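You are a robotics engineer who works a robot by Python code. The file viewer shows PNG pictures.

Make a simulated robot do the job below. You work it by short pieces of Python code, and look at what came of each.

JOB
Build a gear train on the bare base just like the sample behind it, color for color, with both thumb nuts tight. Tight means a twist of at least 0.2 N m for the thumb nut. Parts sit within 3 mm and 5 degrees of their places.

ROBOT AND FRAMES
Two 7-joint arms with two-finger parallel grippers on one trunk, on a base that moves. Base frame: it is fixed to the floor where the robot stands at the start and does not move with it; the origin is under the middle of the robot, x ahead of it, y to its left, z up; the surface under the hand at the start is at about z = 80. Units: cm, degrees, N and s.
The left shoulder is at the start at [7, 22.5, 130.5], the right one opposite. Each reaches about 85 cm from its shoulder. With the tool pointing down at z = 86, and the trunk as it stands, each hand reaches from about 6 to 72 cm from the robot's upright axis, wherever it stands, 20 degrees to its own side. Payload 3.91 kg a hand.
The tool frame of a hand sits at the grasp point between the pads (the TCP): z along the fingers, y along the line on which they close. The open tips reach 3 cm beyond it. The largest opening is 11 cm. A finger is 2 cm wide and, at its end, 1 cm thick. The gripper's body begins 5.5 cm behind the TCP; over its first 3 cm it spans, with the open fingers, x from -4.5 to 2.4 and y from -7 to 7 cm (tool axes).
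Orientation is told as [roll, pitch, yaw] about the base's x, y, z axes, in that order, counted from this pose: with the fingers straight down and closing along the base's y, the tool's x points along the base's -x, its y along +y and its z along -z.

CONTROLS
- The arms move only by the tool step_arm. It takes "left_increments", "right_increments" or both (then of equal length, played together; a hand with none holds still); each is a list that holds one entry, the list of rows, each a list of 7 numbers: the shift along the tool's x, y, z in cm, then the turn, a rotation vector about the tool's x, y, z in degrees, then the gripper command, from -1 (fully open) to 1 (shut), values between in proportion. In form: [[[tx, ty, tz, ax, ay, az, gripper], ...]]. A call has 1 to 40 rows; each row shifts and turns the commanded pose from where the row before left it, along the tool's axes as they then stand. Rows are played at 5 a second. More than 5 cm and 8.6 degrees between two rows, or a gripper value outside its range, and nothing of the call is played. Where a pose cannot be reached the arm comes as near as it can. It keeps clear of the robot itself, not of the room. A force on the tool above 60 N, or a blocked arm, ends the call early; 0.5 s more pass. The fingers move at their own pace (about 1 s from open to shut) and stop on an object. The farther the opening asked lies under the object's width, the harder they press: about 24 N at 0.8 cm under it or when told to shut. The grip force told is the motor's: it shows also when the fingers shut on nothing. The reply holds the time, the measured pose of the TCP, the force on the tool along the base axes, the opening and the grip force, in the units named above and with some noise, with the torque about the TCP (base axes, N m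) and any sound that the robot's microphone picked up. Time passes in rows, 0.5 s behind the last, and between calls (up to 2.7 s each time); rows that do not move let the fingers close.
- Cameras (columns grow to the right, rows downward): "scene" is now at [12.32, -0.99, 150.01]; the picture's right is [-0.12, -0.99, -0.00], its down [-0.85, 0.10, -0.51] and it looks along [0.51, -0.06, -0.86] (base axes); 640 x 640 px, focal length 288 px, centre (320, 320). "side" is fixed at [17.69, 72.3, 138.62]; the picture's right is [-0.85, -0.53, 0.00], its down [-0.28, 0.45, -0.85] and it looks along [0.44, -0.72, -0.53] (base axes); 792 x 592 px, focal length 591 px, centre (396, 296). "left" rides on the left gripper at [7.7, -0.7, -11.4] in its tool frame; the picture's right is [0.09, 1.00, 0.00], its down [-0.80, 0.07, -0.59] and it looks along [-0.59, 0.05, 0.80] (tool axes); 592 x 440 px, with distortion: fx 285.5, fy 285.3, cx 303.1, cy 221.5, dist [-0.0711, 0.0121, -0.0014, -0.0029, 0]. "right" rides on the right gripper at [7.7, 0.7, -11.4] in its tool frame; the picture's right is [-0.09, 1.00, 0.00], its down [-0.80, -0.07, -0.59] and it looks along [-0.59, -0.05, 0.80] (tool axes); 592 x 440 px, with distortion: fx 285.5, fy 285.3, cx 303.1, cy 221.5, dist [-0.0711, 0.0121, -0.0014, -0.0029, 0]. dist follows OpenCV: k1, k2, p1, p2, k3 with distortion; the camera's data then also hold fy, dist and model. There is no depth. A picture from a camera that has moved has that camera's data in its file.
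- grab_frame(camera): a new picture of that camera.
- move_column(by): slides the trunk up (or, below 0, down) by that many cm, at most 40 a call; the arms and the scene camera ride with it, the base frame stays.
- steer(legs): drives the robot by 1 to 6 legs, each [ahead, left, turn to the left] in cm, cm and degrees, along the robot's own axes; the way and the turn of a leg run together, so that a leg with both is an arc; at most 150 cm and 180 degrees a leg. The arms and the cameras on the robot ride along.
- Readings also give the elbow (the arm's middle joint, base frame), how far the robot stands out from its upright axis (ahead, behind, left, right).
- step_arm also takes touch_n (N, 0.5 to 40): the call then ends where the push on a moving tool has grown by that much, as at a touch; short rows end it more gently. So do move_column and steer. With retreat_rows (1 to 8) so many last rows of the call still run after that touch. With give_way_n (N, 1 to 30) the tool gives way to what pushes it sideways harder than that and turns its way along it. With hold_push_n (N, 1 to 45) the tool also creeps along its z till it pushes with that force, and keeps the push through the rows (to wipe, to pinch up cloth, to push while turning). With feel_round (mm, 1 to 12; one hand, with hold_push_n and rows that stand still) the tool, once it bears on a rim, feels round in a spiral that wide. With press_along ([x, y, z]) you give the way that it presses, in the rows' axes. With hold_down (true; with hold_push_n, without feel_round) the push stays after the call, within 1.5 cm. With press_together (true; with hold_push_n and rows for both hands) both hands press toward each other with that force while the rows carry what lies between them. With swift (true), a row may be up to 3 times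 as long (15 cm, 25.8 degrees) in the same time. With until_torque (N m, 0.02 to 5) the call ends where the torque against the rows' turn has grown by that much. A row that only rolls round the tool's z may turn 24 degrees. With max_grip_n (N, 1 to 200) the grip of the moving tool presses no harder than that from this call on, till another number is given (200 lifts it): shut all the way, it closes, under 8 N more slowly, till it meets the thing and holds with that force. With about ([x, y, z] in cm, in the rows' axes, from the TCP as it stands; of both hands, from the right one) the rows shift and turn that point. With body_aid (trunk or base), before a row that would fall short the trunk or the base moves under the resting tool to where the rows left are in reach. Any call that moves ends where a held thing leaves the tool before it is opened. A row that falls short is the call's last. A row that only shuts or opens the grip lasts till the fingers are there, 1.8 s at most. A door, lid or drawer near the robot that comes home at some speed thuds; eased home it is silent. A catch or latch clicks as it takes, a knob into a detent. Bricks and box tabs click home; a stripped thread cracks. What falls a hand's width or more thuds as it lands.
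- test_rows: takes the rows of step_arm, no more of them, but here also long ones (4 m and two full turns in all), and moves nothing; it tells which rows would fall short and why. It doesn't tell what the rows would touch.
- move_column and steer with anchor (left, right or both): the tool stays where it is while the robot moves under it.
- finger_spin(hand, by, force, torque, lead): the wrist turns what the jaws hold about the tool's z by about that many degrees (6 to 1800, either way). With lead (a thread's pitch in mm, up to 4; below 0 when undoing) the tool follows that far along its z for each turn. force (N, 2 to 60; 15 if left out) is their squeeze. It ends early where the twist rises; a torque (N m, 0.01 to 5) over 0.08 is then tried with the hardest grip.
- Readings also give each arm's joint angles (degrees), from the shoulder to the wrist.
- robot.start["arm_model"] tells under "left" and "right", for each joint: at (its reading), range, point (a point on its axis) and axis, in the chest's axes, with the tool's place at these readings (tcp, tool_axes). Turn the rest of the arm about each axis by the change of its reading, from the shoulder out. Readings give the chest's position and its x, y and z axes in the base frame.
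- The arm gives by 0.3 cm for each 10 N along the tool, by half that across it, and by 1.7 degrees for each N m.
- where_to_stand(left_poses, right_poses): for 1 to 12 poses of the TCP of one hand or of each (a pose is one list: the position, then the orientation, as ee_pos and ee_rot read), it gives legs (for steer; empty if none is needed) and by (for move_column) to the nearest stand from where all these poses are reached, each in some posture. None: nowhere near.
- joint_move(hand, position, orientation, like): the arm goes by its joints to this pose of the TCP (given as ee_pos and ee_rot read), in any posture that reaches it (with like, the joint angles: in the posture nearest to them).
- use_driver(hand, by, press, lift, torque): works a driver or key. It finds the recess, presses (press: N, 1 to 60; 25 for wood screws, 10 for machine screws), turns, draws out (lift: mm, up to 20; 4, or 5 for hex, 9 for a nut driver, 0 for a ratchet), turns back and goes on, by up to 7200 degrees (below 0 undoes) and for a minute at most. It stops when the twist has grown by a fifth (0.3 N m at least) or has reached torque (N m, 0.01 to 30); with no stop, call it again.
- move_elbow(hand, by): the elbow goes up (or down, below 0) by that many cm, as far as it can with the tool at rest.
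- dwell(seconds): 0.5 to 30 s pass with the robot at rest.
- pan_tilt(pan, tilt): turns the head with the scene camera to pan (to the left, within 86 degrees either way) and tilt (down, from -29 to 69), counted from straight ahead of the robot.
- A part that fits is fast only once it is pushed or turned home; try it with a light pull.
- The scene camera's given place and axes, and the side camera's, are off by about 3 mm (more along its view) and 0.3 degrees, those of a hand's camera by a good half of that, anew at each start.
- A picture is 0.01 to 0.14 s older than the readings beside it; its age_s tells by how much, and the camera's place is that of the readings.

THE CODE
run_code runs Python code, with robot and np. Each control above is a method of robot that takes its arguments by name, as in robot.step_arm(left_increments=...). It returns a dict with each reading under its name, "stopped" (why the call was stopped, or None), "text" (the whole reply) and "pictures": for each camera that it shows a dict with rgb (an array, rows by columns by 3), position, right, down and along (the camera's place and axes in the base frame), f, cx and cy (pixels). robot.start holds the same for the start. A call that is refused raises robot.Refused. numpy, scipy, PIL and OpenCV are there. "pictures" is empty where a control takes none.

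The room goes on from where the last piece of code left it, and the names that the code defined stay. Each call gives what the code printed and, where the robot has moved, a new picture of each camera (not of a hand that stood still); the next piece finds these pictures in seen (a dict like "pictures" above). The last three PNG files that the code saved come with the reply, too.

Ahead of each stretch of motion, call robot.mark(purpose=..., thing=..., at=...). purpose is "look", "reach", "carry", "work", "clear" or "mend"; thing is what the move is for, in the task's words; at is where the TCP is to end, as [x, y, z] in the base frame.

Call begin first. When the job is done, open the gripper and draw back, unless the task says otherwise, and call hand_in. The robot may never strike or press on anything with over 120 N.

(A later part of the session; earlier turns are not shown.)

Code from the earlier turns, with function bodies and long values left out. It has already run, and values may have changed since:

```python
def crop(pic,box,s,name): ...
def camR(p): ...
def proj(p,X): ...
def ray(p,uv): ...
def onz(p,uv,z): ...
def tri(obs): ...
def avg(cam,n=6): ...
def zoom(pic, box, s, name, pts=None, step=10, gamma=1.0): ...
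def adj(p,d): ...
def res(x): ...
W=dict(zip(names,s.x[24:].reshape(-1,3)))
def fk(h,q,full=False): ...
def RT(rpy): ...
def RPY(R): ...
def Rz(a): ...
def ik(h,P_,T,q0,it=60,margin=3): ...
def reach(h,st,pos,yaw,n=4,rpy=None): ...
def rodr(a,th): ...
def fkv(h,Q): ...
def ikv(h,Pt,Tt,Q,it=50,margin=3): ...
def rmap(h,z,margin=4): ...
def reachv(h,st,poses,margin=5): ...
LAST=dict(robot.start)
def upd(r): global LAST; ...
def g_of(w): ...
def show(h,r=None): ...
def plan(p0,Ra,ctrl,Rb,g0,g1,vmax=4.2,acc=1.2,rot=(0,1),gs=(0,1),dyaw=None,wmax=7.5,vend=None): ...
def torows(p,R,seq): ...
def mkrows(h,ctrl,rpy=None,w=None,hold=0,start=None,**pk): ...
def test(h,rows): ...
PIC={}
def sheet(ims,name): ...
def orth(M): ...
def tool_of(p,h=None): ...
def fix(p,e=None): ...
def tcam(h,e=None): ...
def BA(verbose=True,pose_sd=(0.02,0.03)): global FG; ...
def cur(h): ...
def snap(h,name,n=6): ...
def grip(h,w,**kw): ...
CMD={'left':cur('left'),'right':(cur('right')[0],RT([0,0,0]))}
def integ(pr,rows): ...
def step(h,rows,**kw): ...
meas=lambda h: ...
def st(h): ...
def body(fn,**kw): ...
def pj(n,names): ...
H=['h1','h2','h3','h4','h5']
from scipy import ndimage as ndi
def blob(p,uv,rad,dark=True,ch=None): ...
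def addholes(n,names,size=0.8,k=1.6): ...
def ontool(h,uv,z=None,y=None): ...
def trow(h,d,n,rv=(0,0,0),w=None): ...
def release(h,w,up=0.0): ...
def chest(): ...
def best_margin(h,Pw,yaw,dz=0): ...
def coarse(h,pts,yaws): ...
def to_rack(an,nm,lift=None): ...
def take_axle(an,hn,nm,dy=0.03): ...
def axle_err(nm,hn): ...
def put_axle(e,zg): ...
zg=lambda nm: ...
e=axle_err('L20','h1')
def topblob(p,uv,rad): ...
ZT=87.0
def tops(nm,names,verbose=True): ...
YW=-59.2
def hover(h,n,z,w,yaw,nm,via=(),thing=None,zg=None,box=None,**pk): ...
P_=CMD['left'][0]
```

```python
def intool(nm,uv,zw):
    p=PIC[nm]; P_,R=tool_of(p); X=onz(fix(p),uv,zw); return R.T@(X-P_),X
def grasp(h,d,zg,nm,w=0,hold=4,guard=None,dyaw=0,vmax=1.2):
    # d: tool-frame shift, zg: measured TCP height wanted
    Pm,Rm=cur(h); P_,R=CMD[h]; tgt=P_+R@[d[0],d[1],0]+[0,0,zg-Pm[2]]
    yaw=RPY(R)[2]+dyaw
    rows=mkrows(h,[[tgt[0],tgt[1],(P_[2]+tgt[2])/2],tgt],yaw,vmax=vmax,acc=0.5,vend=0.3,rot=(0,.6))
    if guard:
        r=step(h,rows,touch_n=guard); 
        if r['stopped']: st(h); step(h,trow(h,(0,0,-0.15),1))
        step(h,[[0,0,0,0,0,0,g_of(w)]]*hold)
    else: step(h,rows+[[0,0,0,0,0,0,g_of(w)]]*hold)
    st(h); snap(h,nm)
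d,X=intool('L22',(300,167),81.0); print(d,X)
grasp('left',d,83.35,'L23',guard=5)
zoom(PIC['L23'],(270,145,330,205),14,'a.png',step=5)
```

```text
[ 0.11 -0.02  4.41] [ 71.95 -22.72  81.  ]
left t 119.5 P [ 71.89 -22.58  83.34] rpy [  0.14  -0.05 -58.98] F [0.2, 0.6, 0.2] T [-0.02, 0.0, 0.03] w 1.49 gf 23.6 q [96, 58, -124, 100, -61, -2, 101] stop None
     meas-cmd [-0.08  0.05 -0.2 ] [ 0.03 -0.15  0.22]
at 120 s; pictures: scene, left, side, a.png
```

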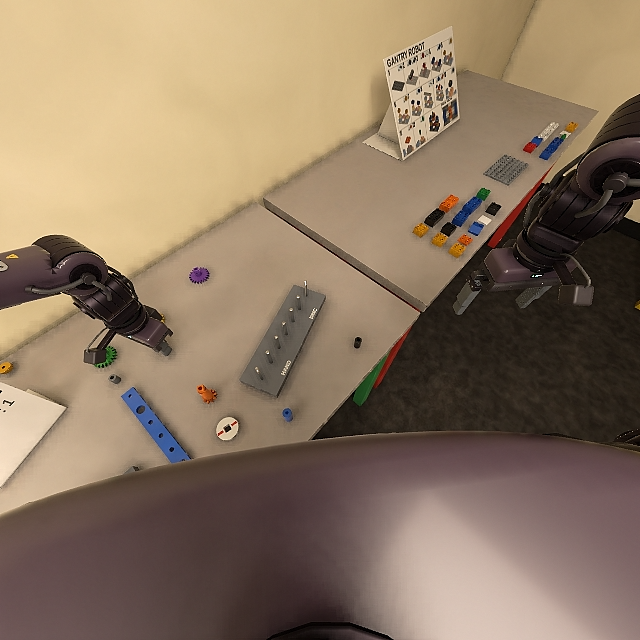

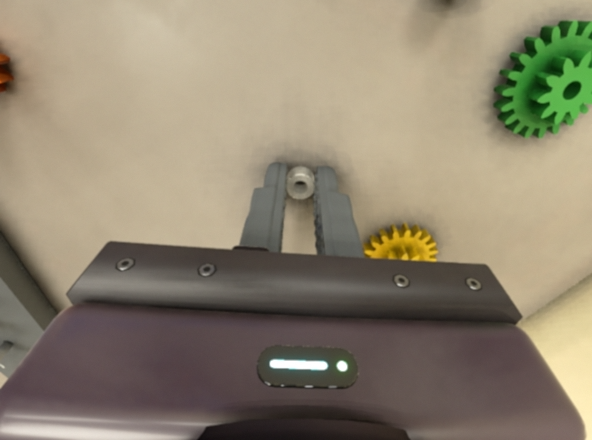

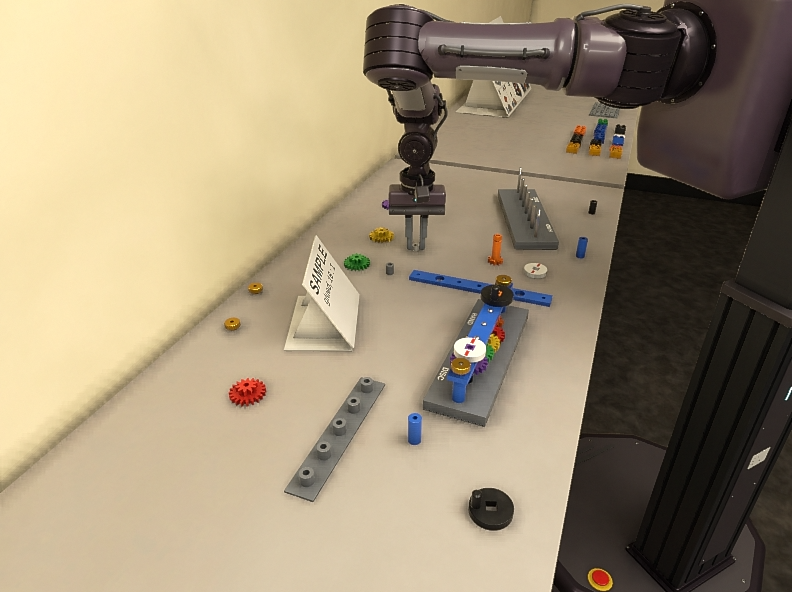

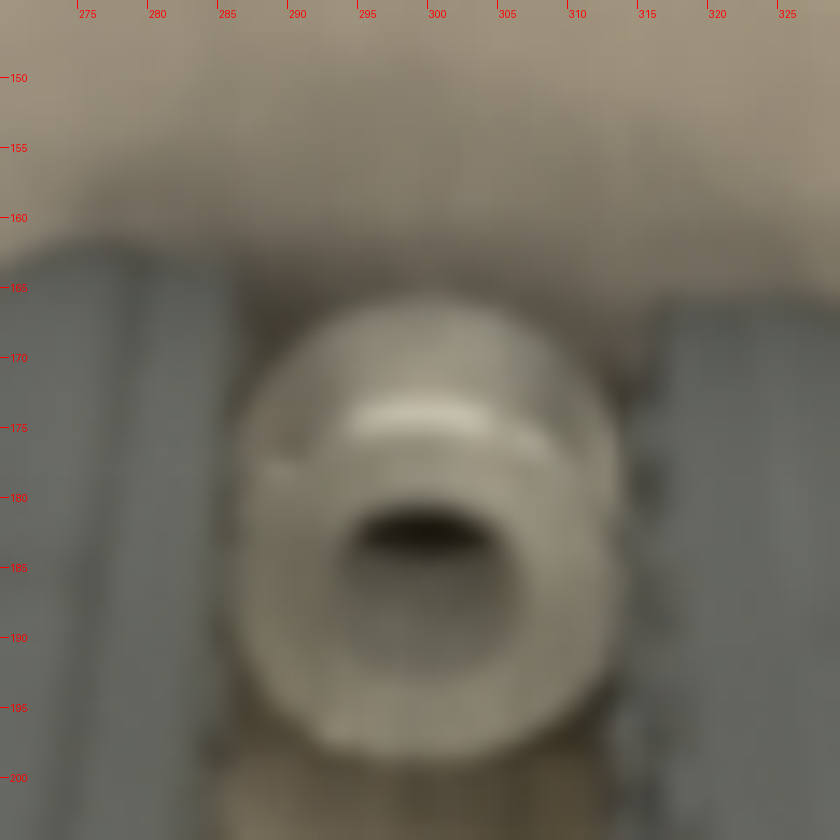

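```python
SIDE=RT([0,0,YW])@[0,1,0]
def carry(h,hn,zh,off,nm,via=(),thing='',zend=85,yaw=None,lift=3,zt=93,box=None,**pk):
    yaw=YW if yaw is None else yaw
    T=np.array([*W[hn][:2],zh])+[0.05,0.04,0]-RT([0,0,yaw])@[off[0],off[1],0]
    robot.mark(purpose='carry',thing=thing,at=[T[0],T[1],zend])
    P_=CMD[h][0]
    rows=mkrows(h,[P_+[0,0,lift]]+list(via)+[[T[0],T[1],max(zt,zh+1.5)],T],yaw,hold=1,acc=0.7,vend=0.45,**pk)
    if 'every row' in test(h,rows):
        step(h,rows); st(h); snap(h,nm)
        zoom(PIC[nm],box or (255,70,345,260),6,'a.png',proj(fix(PIC[nm]),[[*W[k][:2],ZT] for k in H]),gamma=0.7); return True
off=ontool('left',(299.9,186.8),z=83.34-81.0); print(off)
P_=CMD['left'][0]
carry('left','h3',91.3,off,'L24',via=[[P_[0]-2,P_[1]-4,93]],thing='white spacer',zend=85.2)
```

```text
[-0.09  0.    2.34]
17 rows: every row is in reach
left t 123.7 P [ 57.69 -47.32  91.29] rpy [  0.27   0.03 -58.89] F [0.0, -0.1, 0.6] T [-0.04, 0.01, -0.01] w 1.49 gf 23.7 q [98, 18, -110, 98, -71, 5, 141] stop None
     meas-cmd [ 0.06  0.09 -0.01] [ 0.16 -0.21  0.31]
at 124 s; pictures: scene, left, side, a.png
```

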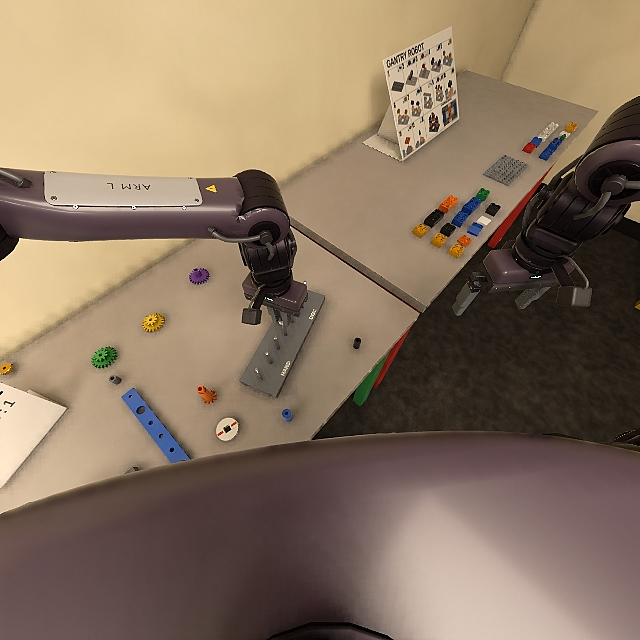

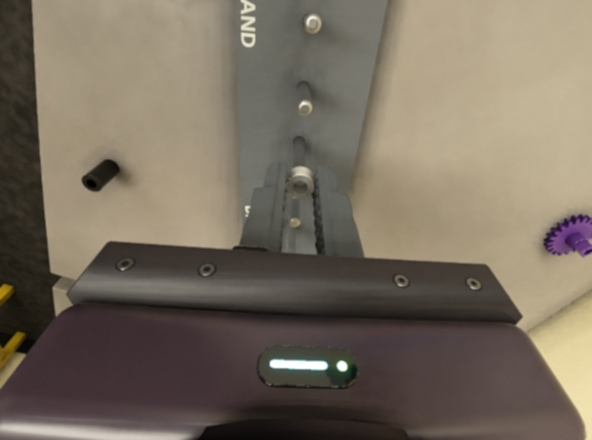

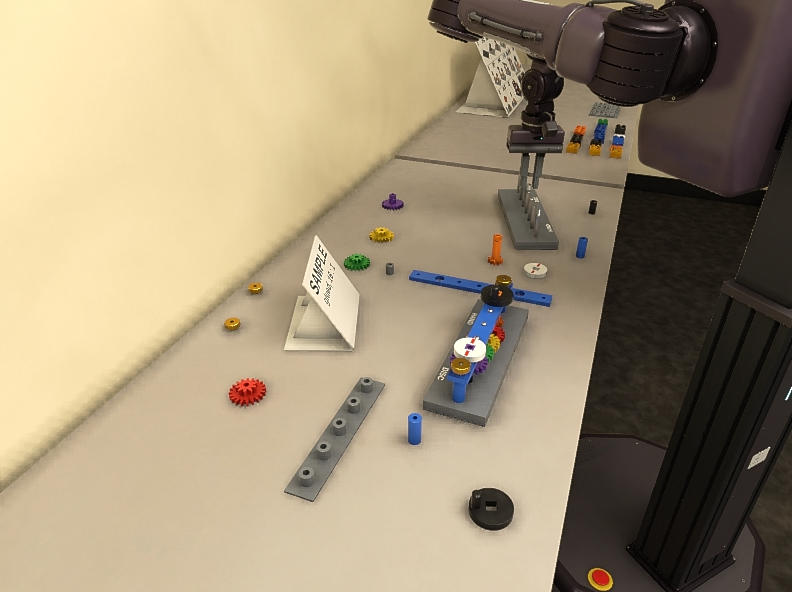

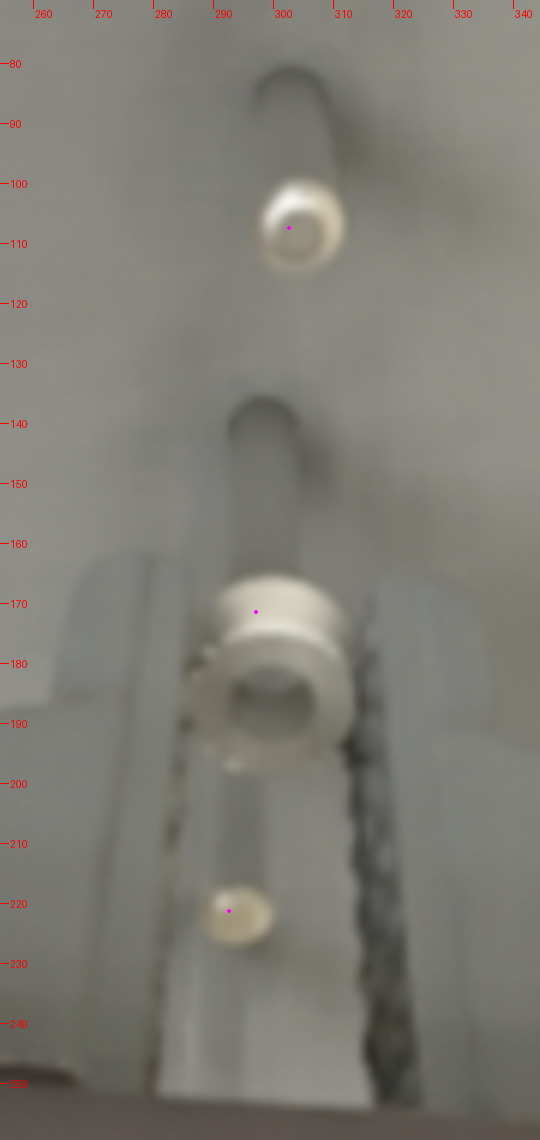

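```python
def target_in_tool(nm,hn,fids,z=None):
    o=tops(nm,fids); d=o.mean(0); P_,R=tool_of(PIC[nm])
    X=np.array([*(W[hn][:2]+d),z or ZT]); t=R.T@(X-P_); t[1]-=0.03; print('target in tool',t); return t
def slide(h,e,z1,zend,touch=5,fast=0.45,slow=0.2,over=0.5,zslow=None):
    # e: lateral correction; z1: height at which the correction is done; zend: expected seat (measured TCP z)
    z0=cur(h)[0][2]; rows=trow(h,(e[0],e[1],z0-z1),2)
    rows+=trow(h,(0,0,1.0),5); rest=z1-1.0-(zend+0.5)
    if rest>0: rows+=trow(h,(0,0,rest),int(np.ceil(rest/fast)))
    else: rest=0
    last=z1-1.0-rest-zend+over
    rows+=trow(h,(0,0,last),int(np.ceil(last/slow)))
    r=step(h,rows,touch_n=touch); st(h); return cur(h)[0][2]
t=target_in_tool('L24','h3',['h1','h2','h4']); off=ontool('left',(299.8,186.4),z=2.34); e=(t-off)[:2]; print(e)
z=slide('left',e,90.6,85.17); snap('left','L25')
zoom(PIC['L25'],(255,100,345,260),6,'a.png',gamma=0.7)
```

```text
L24 h1 [312.95  23.05] dia 0.82 off [0.08 0.13]
L24 h2 [304.87 107.57] dia 0.85 off [0.1  0.07]
L24 h4 [294.41 222.06] dia 0.71 off [0.13 0.02]
target in tool [-0.14 -0.08  4.29]
[-0.07 -0.08]
left t 128.0 P [ 57.57 -47.43  85.43] rpy [  0.29   0.01 -59.07] F [-0.1, 0.4, 0.6] T [0.03, -0.02, 0.01] w 1.49 gf 23.5 q [93, 15, -114, 93, -66, 1, 139] stop stopped in row 19 (left hand): the force on the tool changed by as much as was asked; the commanded pose now lies on the row's line, as far along as the tool got
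   >> stopped in row 19 (left hand): the force on the tool changed by as much as was asked; the commanded pose now lies on the row's line, as far along as the tool got
     meas-cmd [0. 0. 0.] [ 0.15 -0.24  0.13]
at 128 s; pictures: scene, left, side, a.png
```

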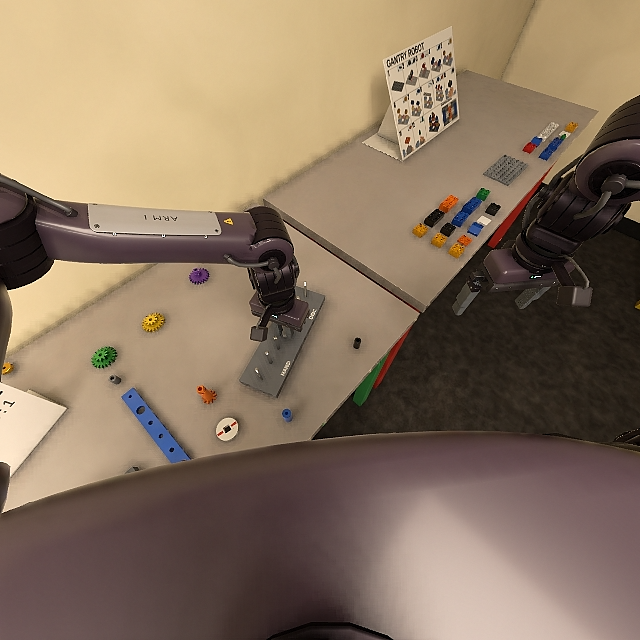

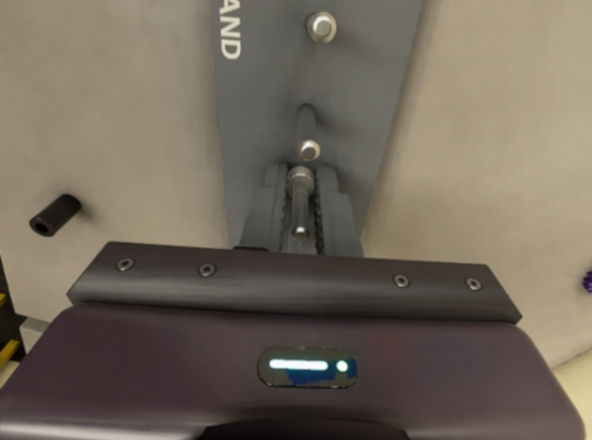

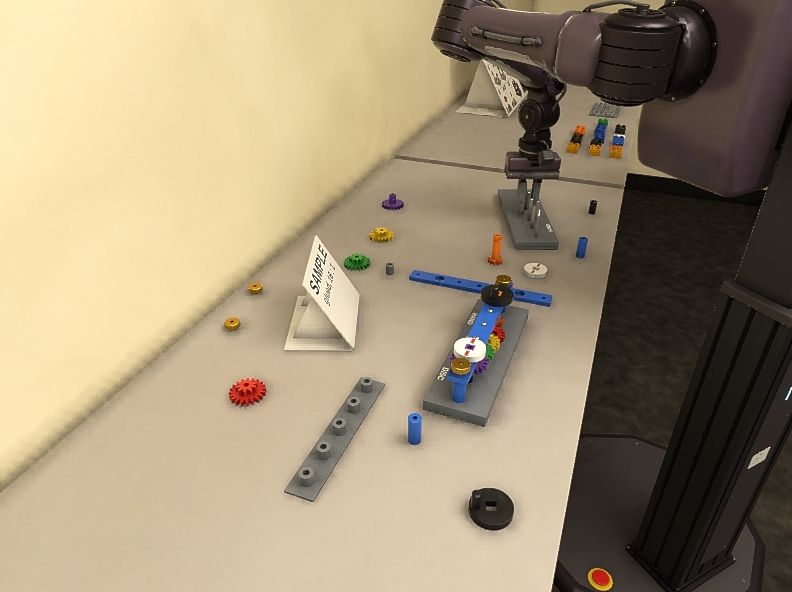

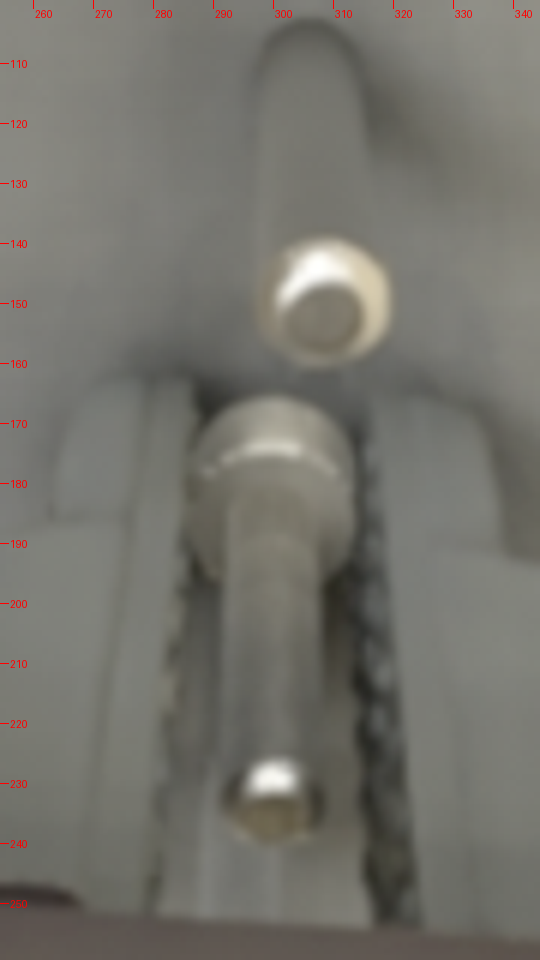

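```python
def letgo(h,w,zup,thing,up=0.0):
    robot.mark(purpose='clear',thing=thing,at=[*CMD[h][0][:2],zup])
    release(h,w,up); P_=CMD[h][0]
    step(h,mkrows(h,[[P_[0],P_[1],zup]],vmax=3,acc=1.0,vend=2.5))
letgo('left',3.2,91.8,'white spacer'); snap('left','L26')
P_=CMD['left'][0]
hover('left','gray',86.4,3.2,YW,'L27',via=[[P_[0]+5,P_[1]+4,93],[68,-25,92]],thing='gray spacer',zg=83.6)
zoom(PIC['L26'],(255,100,345,260),6,'b.png',gamma=0.7)
```

```text
16 rows: every row is in reach
left t 134.4 P [ 71.43 -11.55  86.39] rpy [  0.09   0.01 -59.02] F [0.8, 1.1, -0.2] T [0.0, -0.01, 0.0] w 3.18 gf 0.0 q [104, 80, -125, 106, -68, -4, 86] stop None
     meas-cmd [ 0.05 -0.04 -0.01] [ 0.06 -0.07  0.18]
[299.86 167.79]
at 134 s; pictures: scene, left, side, a.png, b.png
```

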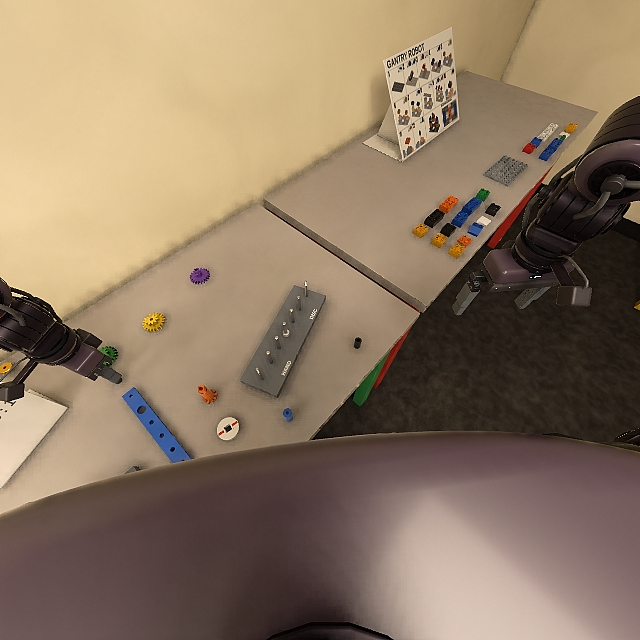

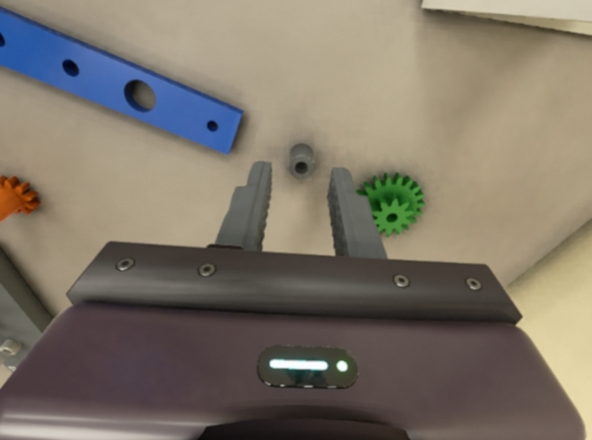

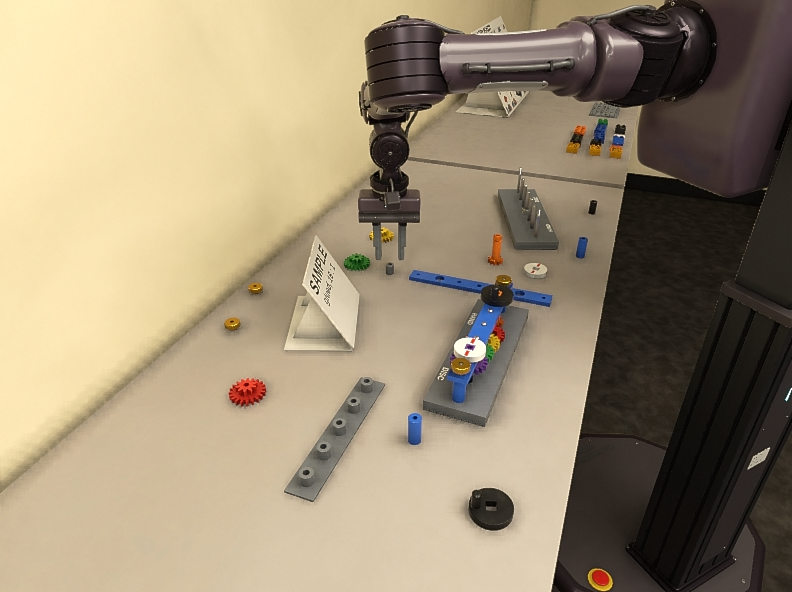

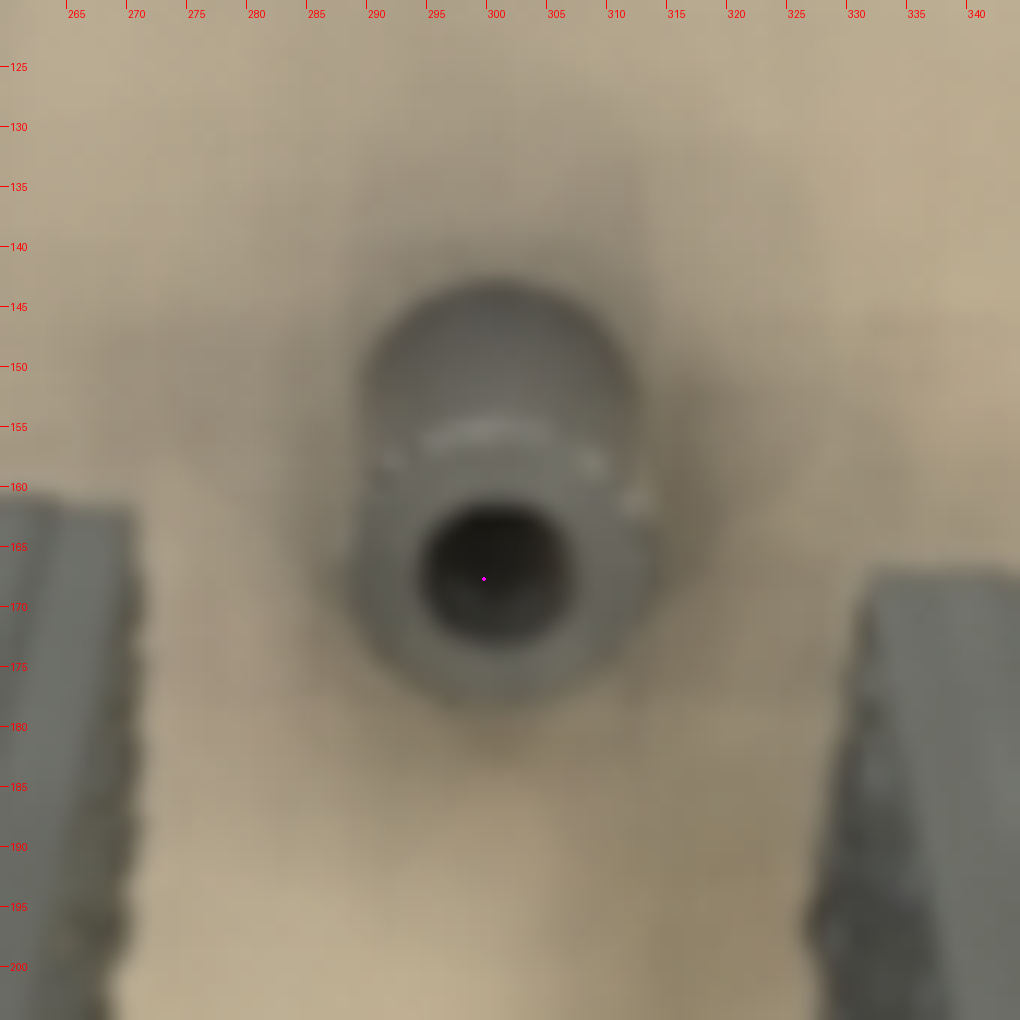

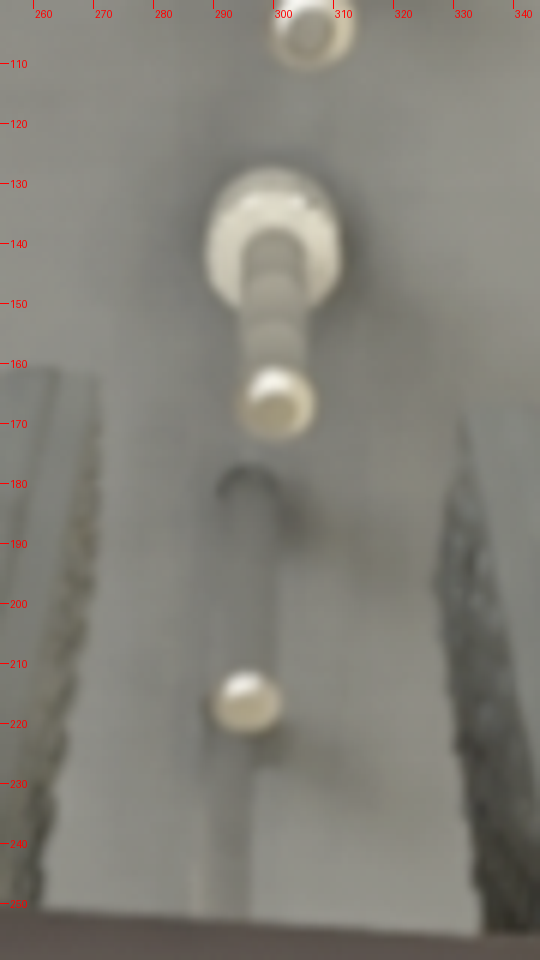

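```python
d,X=intool('L27',(300.9,167.4),81.92); print(d,X)
grasp('left',d,83.6,'L28')
P_=CMD['left'][0]
if 1.3<LAST['left_width']<1.7:
    c,dm=blob(PIC['L28'],proj(tcam('left'),[0,0,cur('left')[0][2]-81.92]),9.5); zt=cur('left')[0][2]-81.92; off=ontool('left',c,z=zt); print(c,dm,off)
    carry('left','h4',91.6,off*(np.abs(off)<0.4),'L29',via=[[P_[0]-1,P_[1]-6,92],[67,-42,93]],thing='gray spacer',zend=85.6)
    c,dm=blob(PIC['L29'],c,9.5); off=ontool('left',c,z=zt); print(c,dm,off)
    t=target_in_tool('L29','h4',['h2','h3']); e=(t-off)[:2]; print(e)
```

```text
[0.06 0.04 4.47] [ 71.44 -11.48  81.92]
left t 137.2 P [ 71.39 -11.34  83.7 ] rpy [  0.06  -0.02 -58.98] F [0.3, 0.2, -1.0] T [-0.01, 0.01, 0.01] w 1.47 gf 23.9 q [99, 78, -125, 104, -64, -4, 85] stop None
     meas-cmd [-0.    0.1   0.09] [ 0.02 -0.06  0.22]
(np.float64(298.9001992549597), np.float64(191.73299835398075)) 14.922529268554932 [-0.08 -0.05  1.78]
20 rows: every row is in reach
left t 142.0 P [ 59.73 -50.73  91.57] rpy [ -0.03   0.05 -59.01] F [-0.3, -0.6, 0.3] T [0.03, 0.0, 0.01] w 1.47 gf 23.9 q [99, 12, -111, 87, -71, 9, 136] stop None
     meas-cmd [ 0.11 -0.08 -0.03] [0.03 0.05 0.19]
(np.float64(298.66461732360915), np.float64(192.10381715761238)) 15.450849341043233 [-0.1  -0.06  1.78]
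L29 h2 [311.5   19.78] dia 0.8 off [0.04 0.05]
L29 h3 [304.24  97.56] dia 0.85 off [-0.11  0.25]
target in tool [ 0.18 -0.14  4.57]
[ 0.28 -0.08]
at 142 s; pictures: scene, left, side, a.png
```

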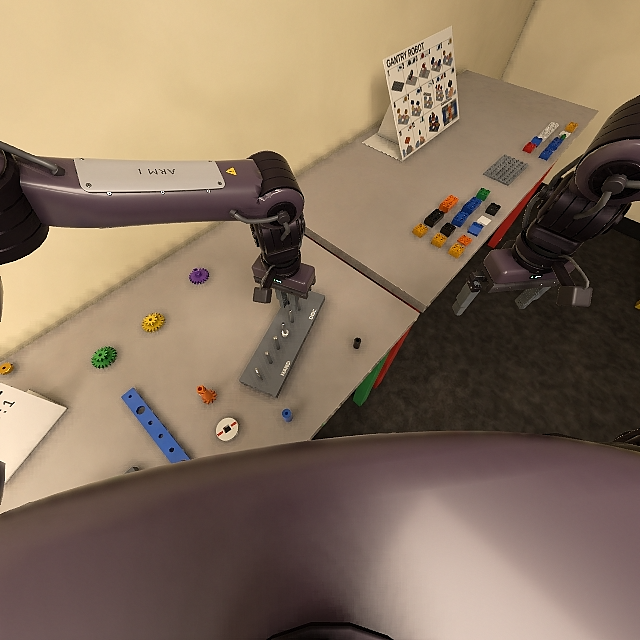

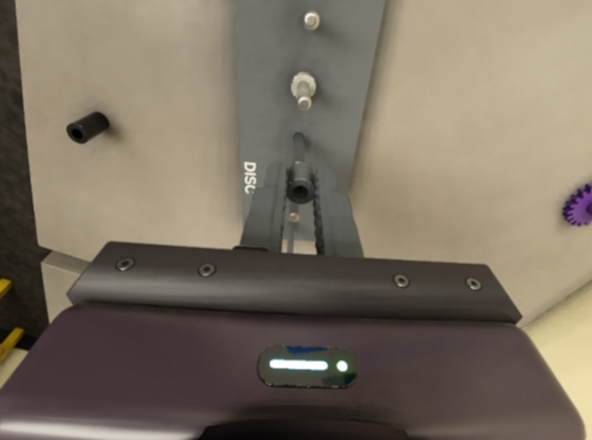

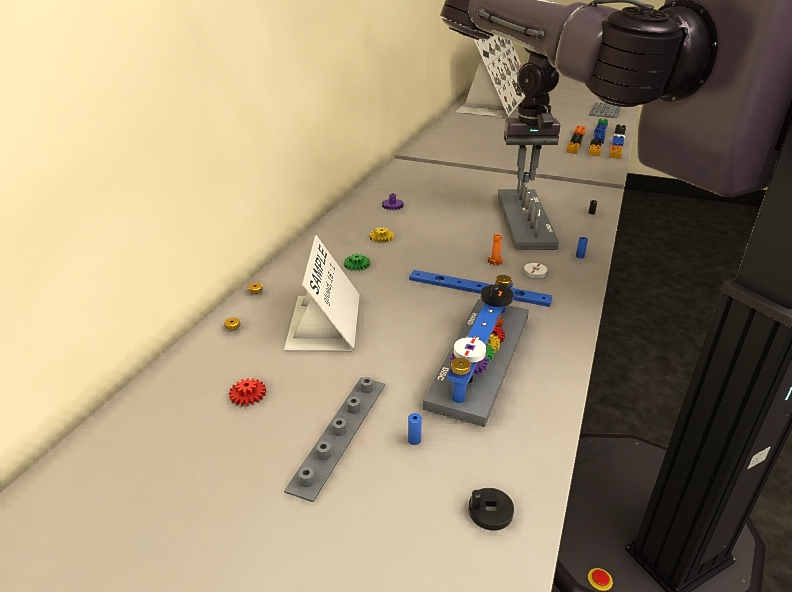

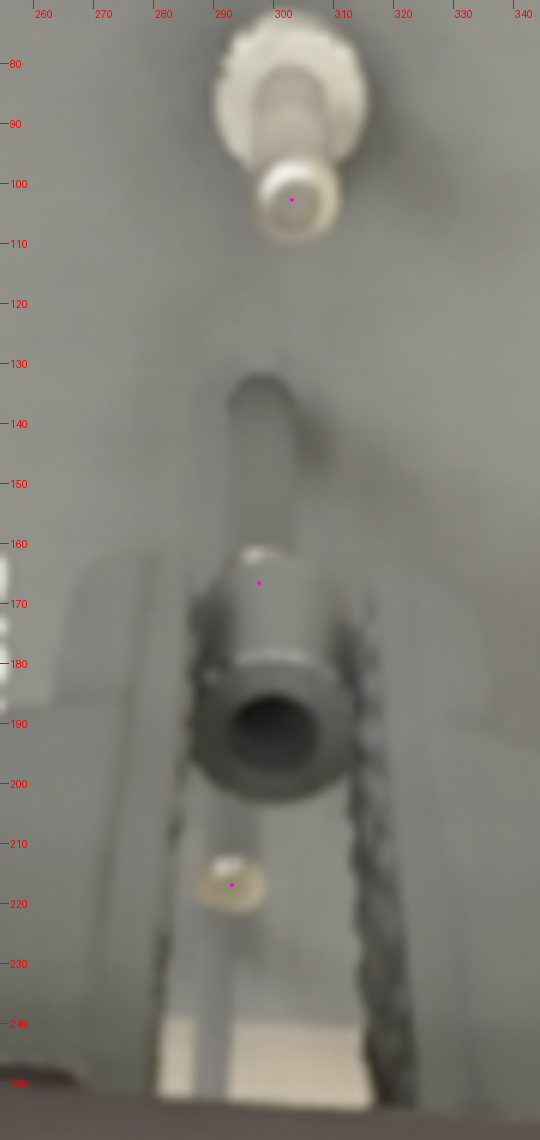

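```python
t=target_in_tool('L29','h4',['h2','h5']); off=ontool('left',(299.9,191.6),z=zt); e=(t-off)[:2]; print(off,e)
z=slide('left',e,91.1,85.7)
if z<86.0:
    letgo('left',3.2,91.9,'gray spacer'); snap('left','L30')
    P_=CMD['left'][0]
    hover('left','black',87.4,3.2,YW,'L31',via=[[P_[0]-3,P_[1]-2,93],[W['black'][0]+1,W['black'][1],92]],thing='black spacer',zg=84)
    zoom(PIC['L30'],(255,70,345,260),6,'b.png',gamma=0.7)
```

```text
L29 h2 [311.5   19.78] dia 0.8 off [0.04 0.05]
L29 h5 [293.21 216.91] dia 0.77 off [-0.01  0.01]
target in tool [ 0.05 -0.16  4.57]
[-0.06  0.01  1.78] [ 0.12 -0.17]
left t 146.9 P [ 59.62 -50.73  85.54] rpy [  0.15  -0.08 -59.09] F [2.3, -2.2, 0.0] T [-0.07, -0.07, 0.01] w 1.47 gf 23.7 q [93, 10, -115, 83, -66, 5, 135] stop stopped in row 21 (left hand): the force on the tool changed by as much as was asked; the commanded pose now lies on the row's line, as far along as the tool got
   >> stopped in row 21 (left hand): the force on the tool changed by as much as was asked; the commanded pose now lies on the row's line, as far along as the tool got
     meas-cmd [0. 0. 0.] [ 0.01 -0.18  0.11]
11 rows: every row is in reach
left t 151.6 P [ 45.83 -59.5   87.5 ] rpy [  0.12  -0.   -58.93] F [-0.2, 0.2, 0.4] T [-0.02, -0.02, -0.02] w 3.17 gf 0.0 q [91, -12, -110, 76, -71, 6, 150] stop None
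     meas-cmd [-0.01  0.18  0.1 ] [ 0.06 -0.1   0.27]
[298.55 169.85]
at 152 s; pictures: scene, left, side, a.png, b.png
```

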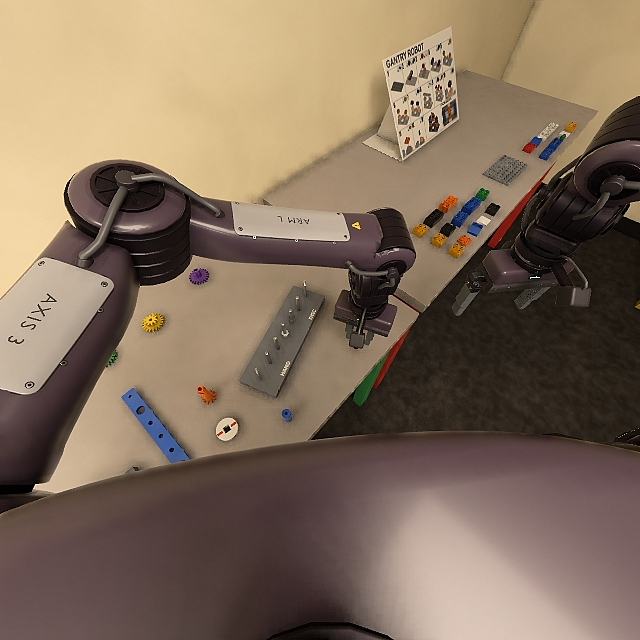

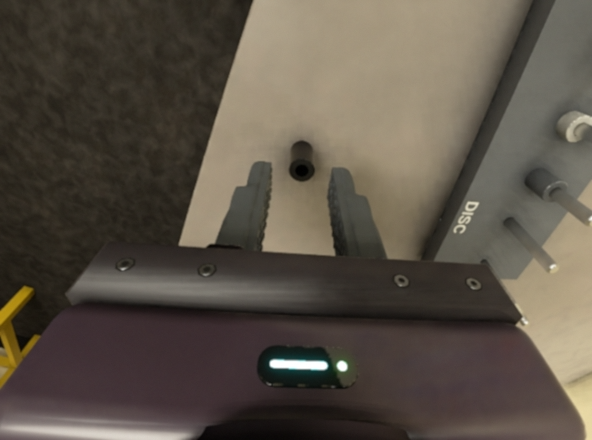

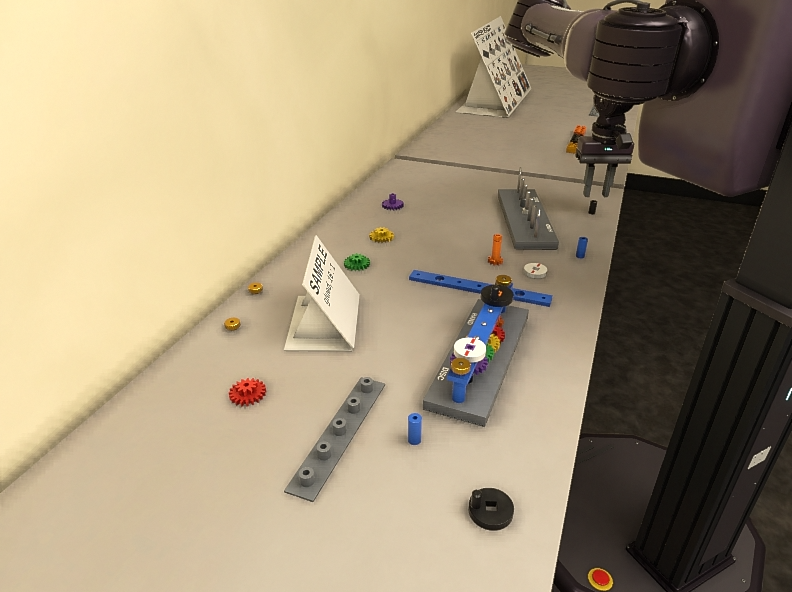

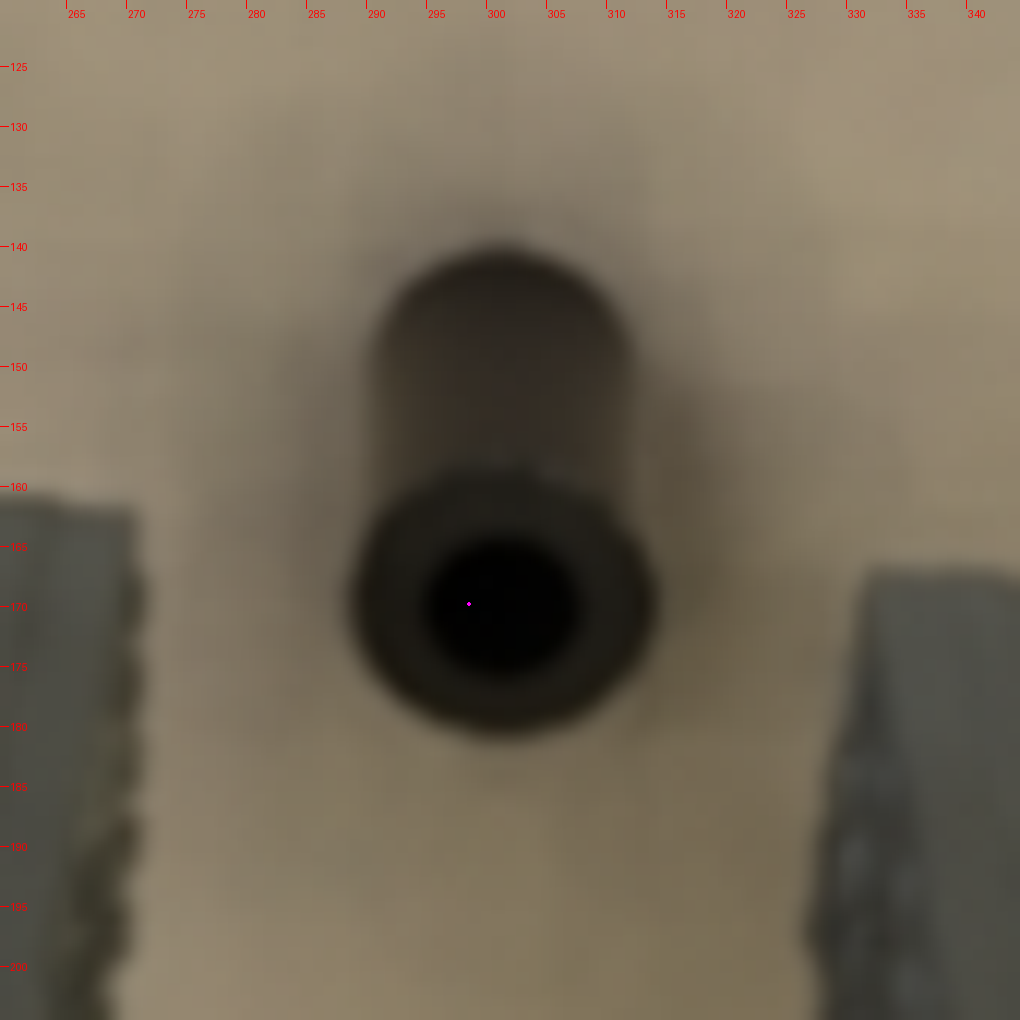

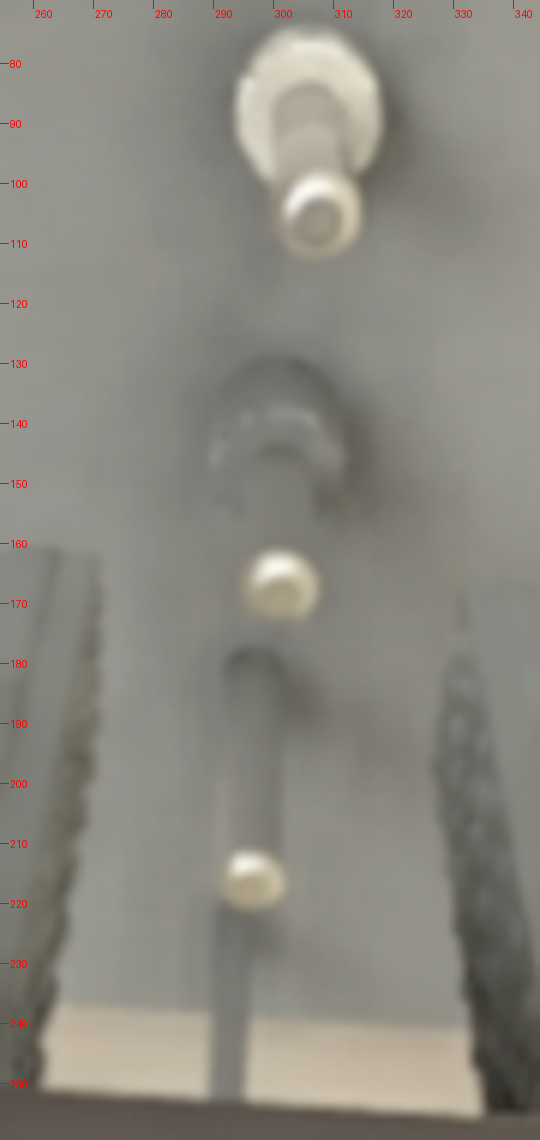

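```python
d,X=intool('L31',(301.3,170.1),82.9); print(d,X)
grasp('left',d,83.8,'L32')
P_=CMD['left'][0]
if 1.3<LAST['left_width']<1.7:
    zt=cur('left')[0][2]-82.9; zgb=cur('left')[0][2]
    carry('left','h5',91.7,(0,0),'L33',via=[[P_[0]+1,P_[1]+0.5,93.5]],thing='black spacer',zend=85.7,zt=93.5)
    t=target_in_tool('L33','h5',['h4'])
    zoom(PIC['L33'],(275,150,325,220),14,'b.png',proj(tcam('left'),[0,0,zt]),gamma=0.5,step=5); print(proj(tcam('left'),[0,0,zt]))
```

```text
[-0.19  0.08  4.6 ] [ 46.01 -59.62  82.9 ]
left t 154.6 P [ 45.94 -59.84  83.61] rpy [  0.12   0.11 -59.08] F [0.0, -0.1, -0.9] T [-0.01, -0.03, 0.0] w 1.51 gf 23.9 q [88, -14, -114, 71, -67, 5, 148] stop None
     meas-cmd [-0.06 -0.04 -0.09] [ 0.16 -0.04  0.12]
14 rows: every row is in reach
left t 157.7 P [ 61.43 -53.97  91.81] rpy [  0.07   0.03 -59.09] F [0.1, -0.5, 0.8] T [0.01, -0.01, 0.03] w 1.51 gf 24.0 q [101, 5, -116, 77, -68, 16, 134] stop None
     meas-cmd [-0.13  0.06  0.11] [ 0.06 -0.04  0.11]
L33 h4 [306.82 105.69] dia 0.86 off [ 0.06 -0.02]
target in tool [-0.18  0.02  4.81]
[299.73 201.43]
at 158 s; pictures: scene, left, side, a.png, b.png
```

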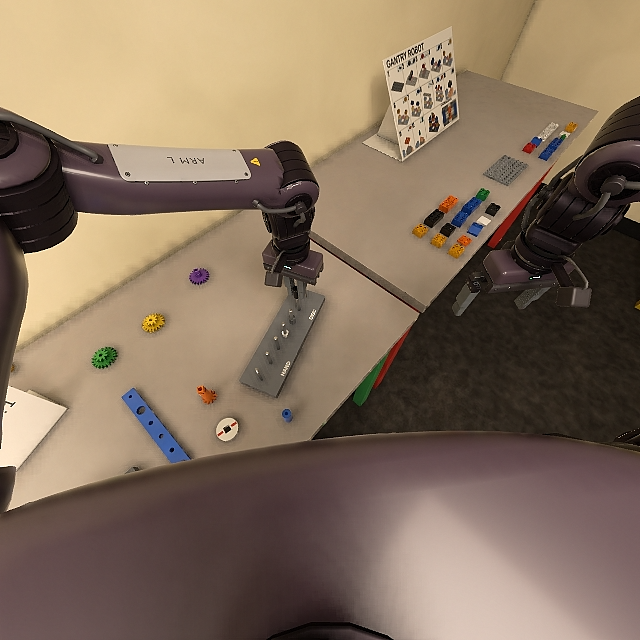

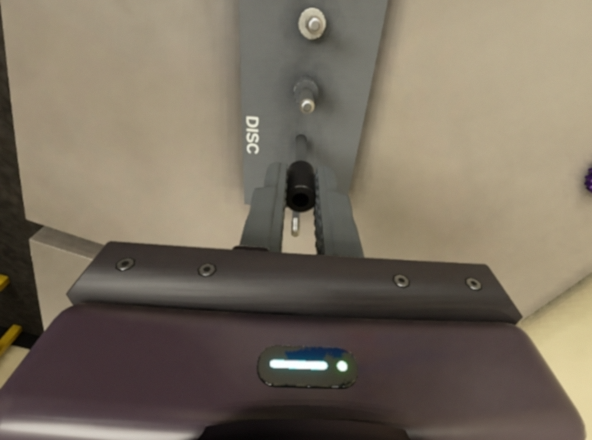

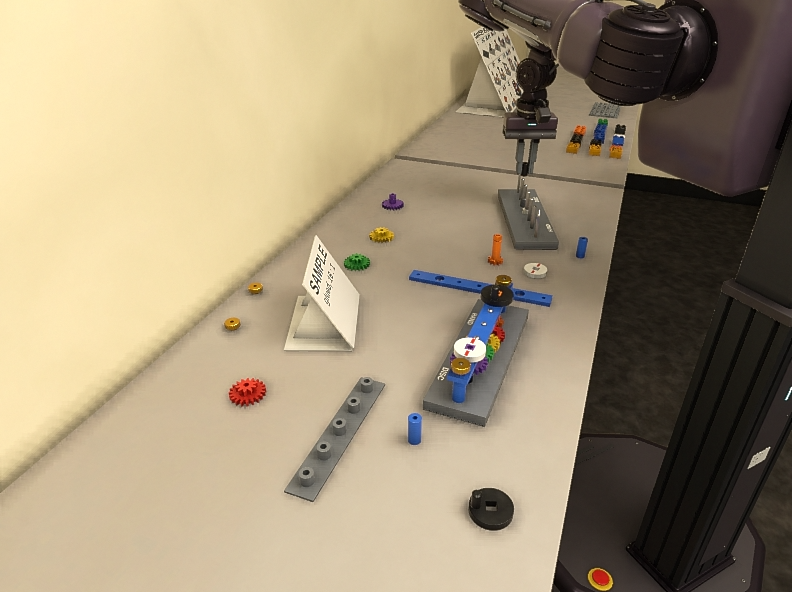

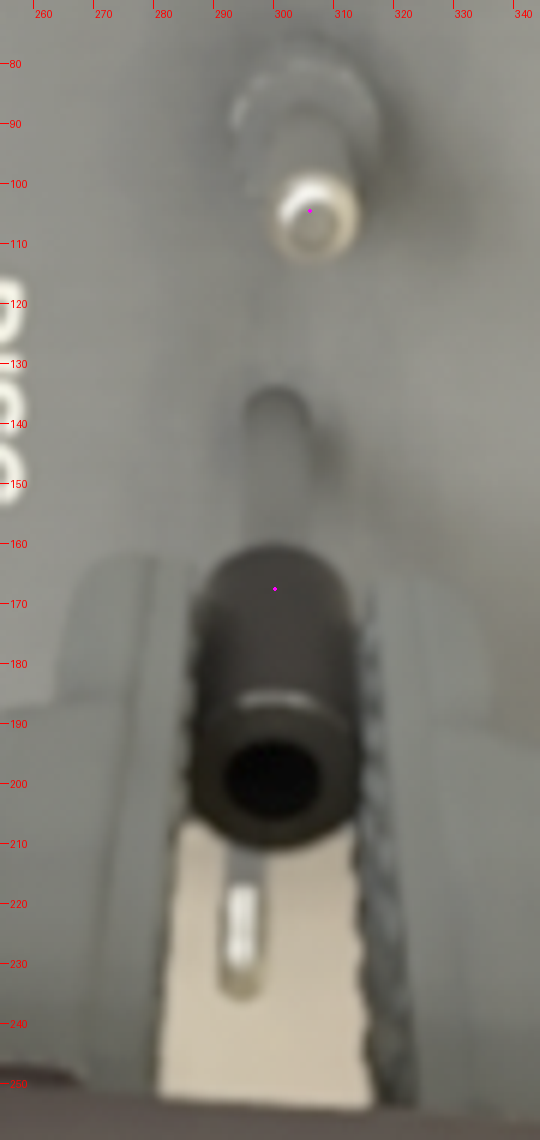

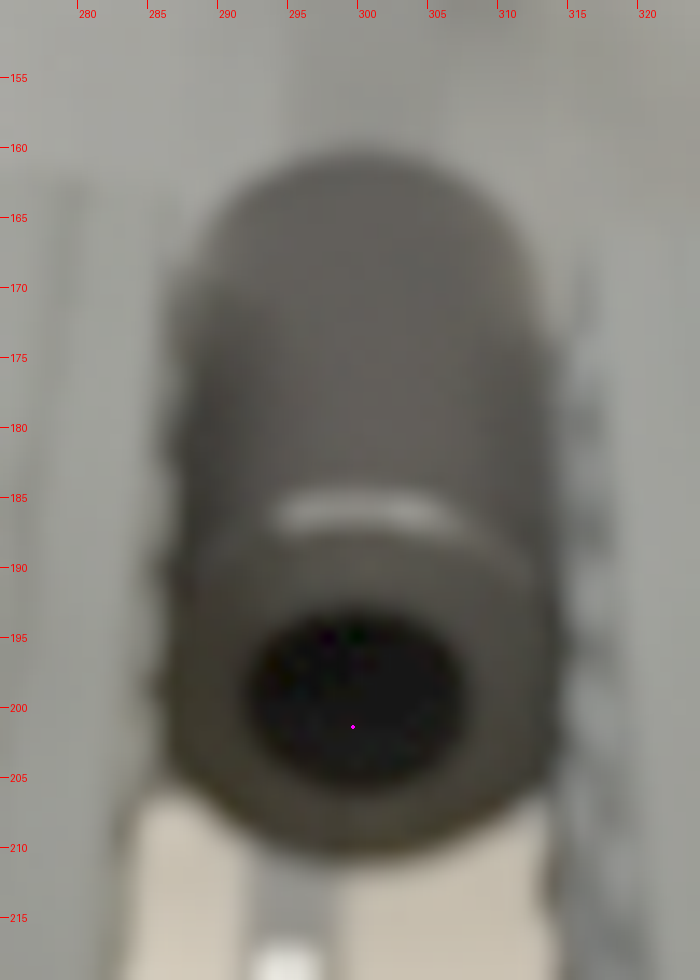

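```python
tops('L30',['h4','h5']); tops('L26',['h4']); tops('L12',['h4','h5'])
off=ontool('left',(299.9,199.3),z=zt); ob=ontool('left',(300.3,160),z=zgb-80.05)-[0.79,0,0]; print(off,ob)
e=np.array([t[0]-(off[0]+ob[0])/2,t[1]-0.0]); print(e)
z=slide('left',e,91.15,85.55)
if z<85.9:
    letgo('left',3.2,92.2,'black spacer'); snap('left','L34')
    P_=CMD['left'][0]
    hover('left','orange',90.3,3.2,YW,'L35',via=[[P_[0]+2,P_[1]+4,93.3],[59,-34,93.3]],thing='orange gear',zg=85)
    zoom(PIC['L34'],(255,70,345,260),6,'b.png',gamma=0.7)
```

```text
L30 h4 [301.36 167.06] dia 0.77 off [0.1  0.14]
L30 h5 [296.85 216.01] dia 0.74 off [0.12 0.14]
L26 h4 [295.86 216.29] dia 0.73 off [ 0.08 -0.05]
L12 h4 [301.1  171.19] dia 0.78 off [0.12 0.11]
L12 h5 [295.9  221.24] dia 0.7 off [0.1 0.1]
[ 0.13 -0.    0.71] [ 0.16 -0.07  3.56]
[-0.32  0.02]
left t 162.5 P [ 61.61 -54.14  85.68] rpy [ -0.02   0.02 -59.03] F [0.7, 0.5, -0.1] T [0.04, 0.01, 0.02] w 1.51 gf 23.9 q [95, 2, -120, 72, -62, 14, 133] stop stopped in row 22 (left hand): the force on the tool changed by as much as was asked; the commanded pose now lies on the row's line, as far along as the tool got
   >> stopped in row 22 (left hand): the force on the tool changed by as much as was asked; the commanded pose now lies on the row's line, as far along as the tool got
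     meas-cmd [0. 0. 0.] [0.01 0.03 0.17]
14 rows: every row is in reach
left t 168.2 P [ 55.6  -26.51  90.18] rpy [  0.17   0.09 -59.  ] F [-0.2, 0.2, -0.6] T [0.03, 0.01, 0.02] w 3.19 gf 0.0 q [109, 55, -126, 134, -68, -6, 135] stop None
     meas-cmd [-0.02 -0.21 -0.12] [ 0.16 -0.1   0.2 ]
[302.35 168.64]
at 168 s; pictures: scene, left, side, a.png, b.png
```

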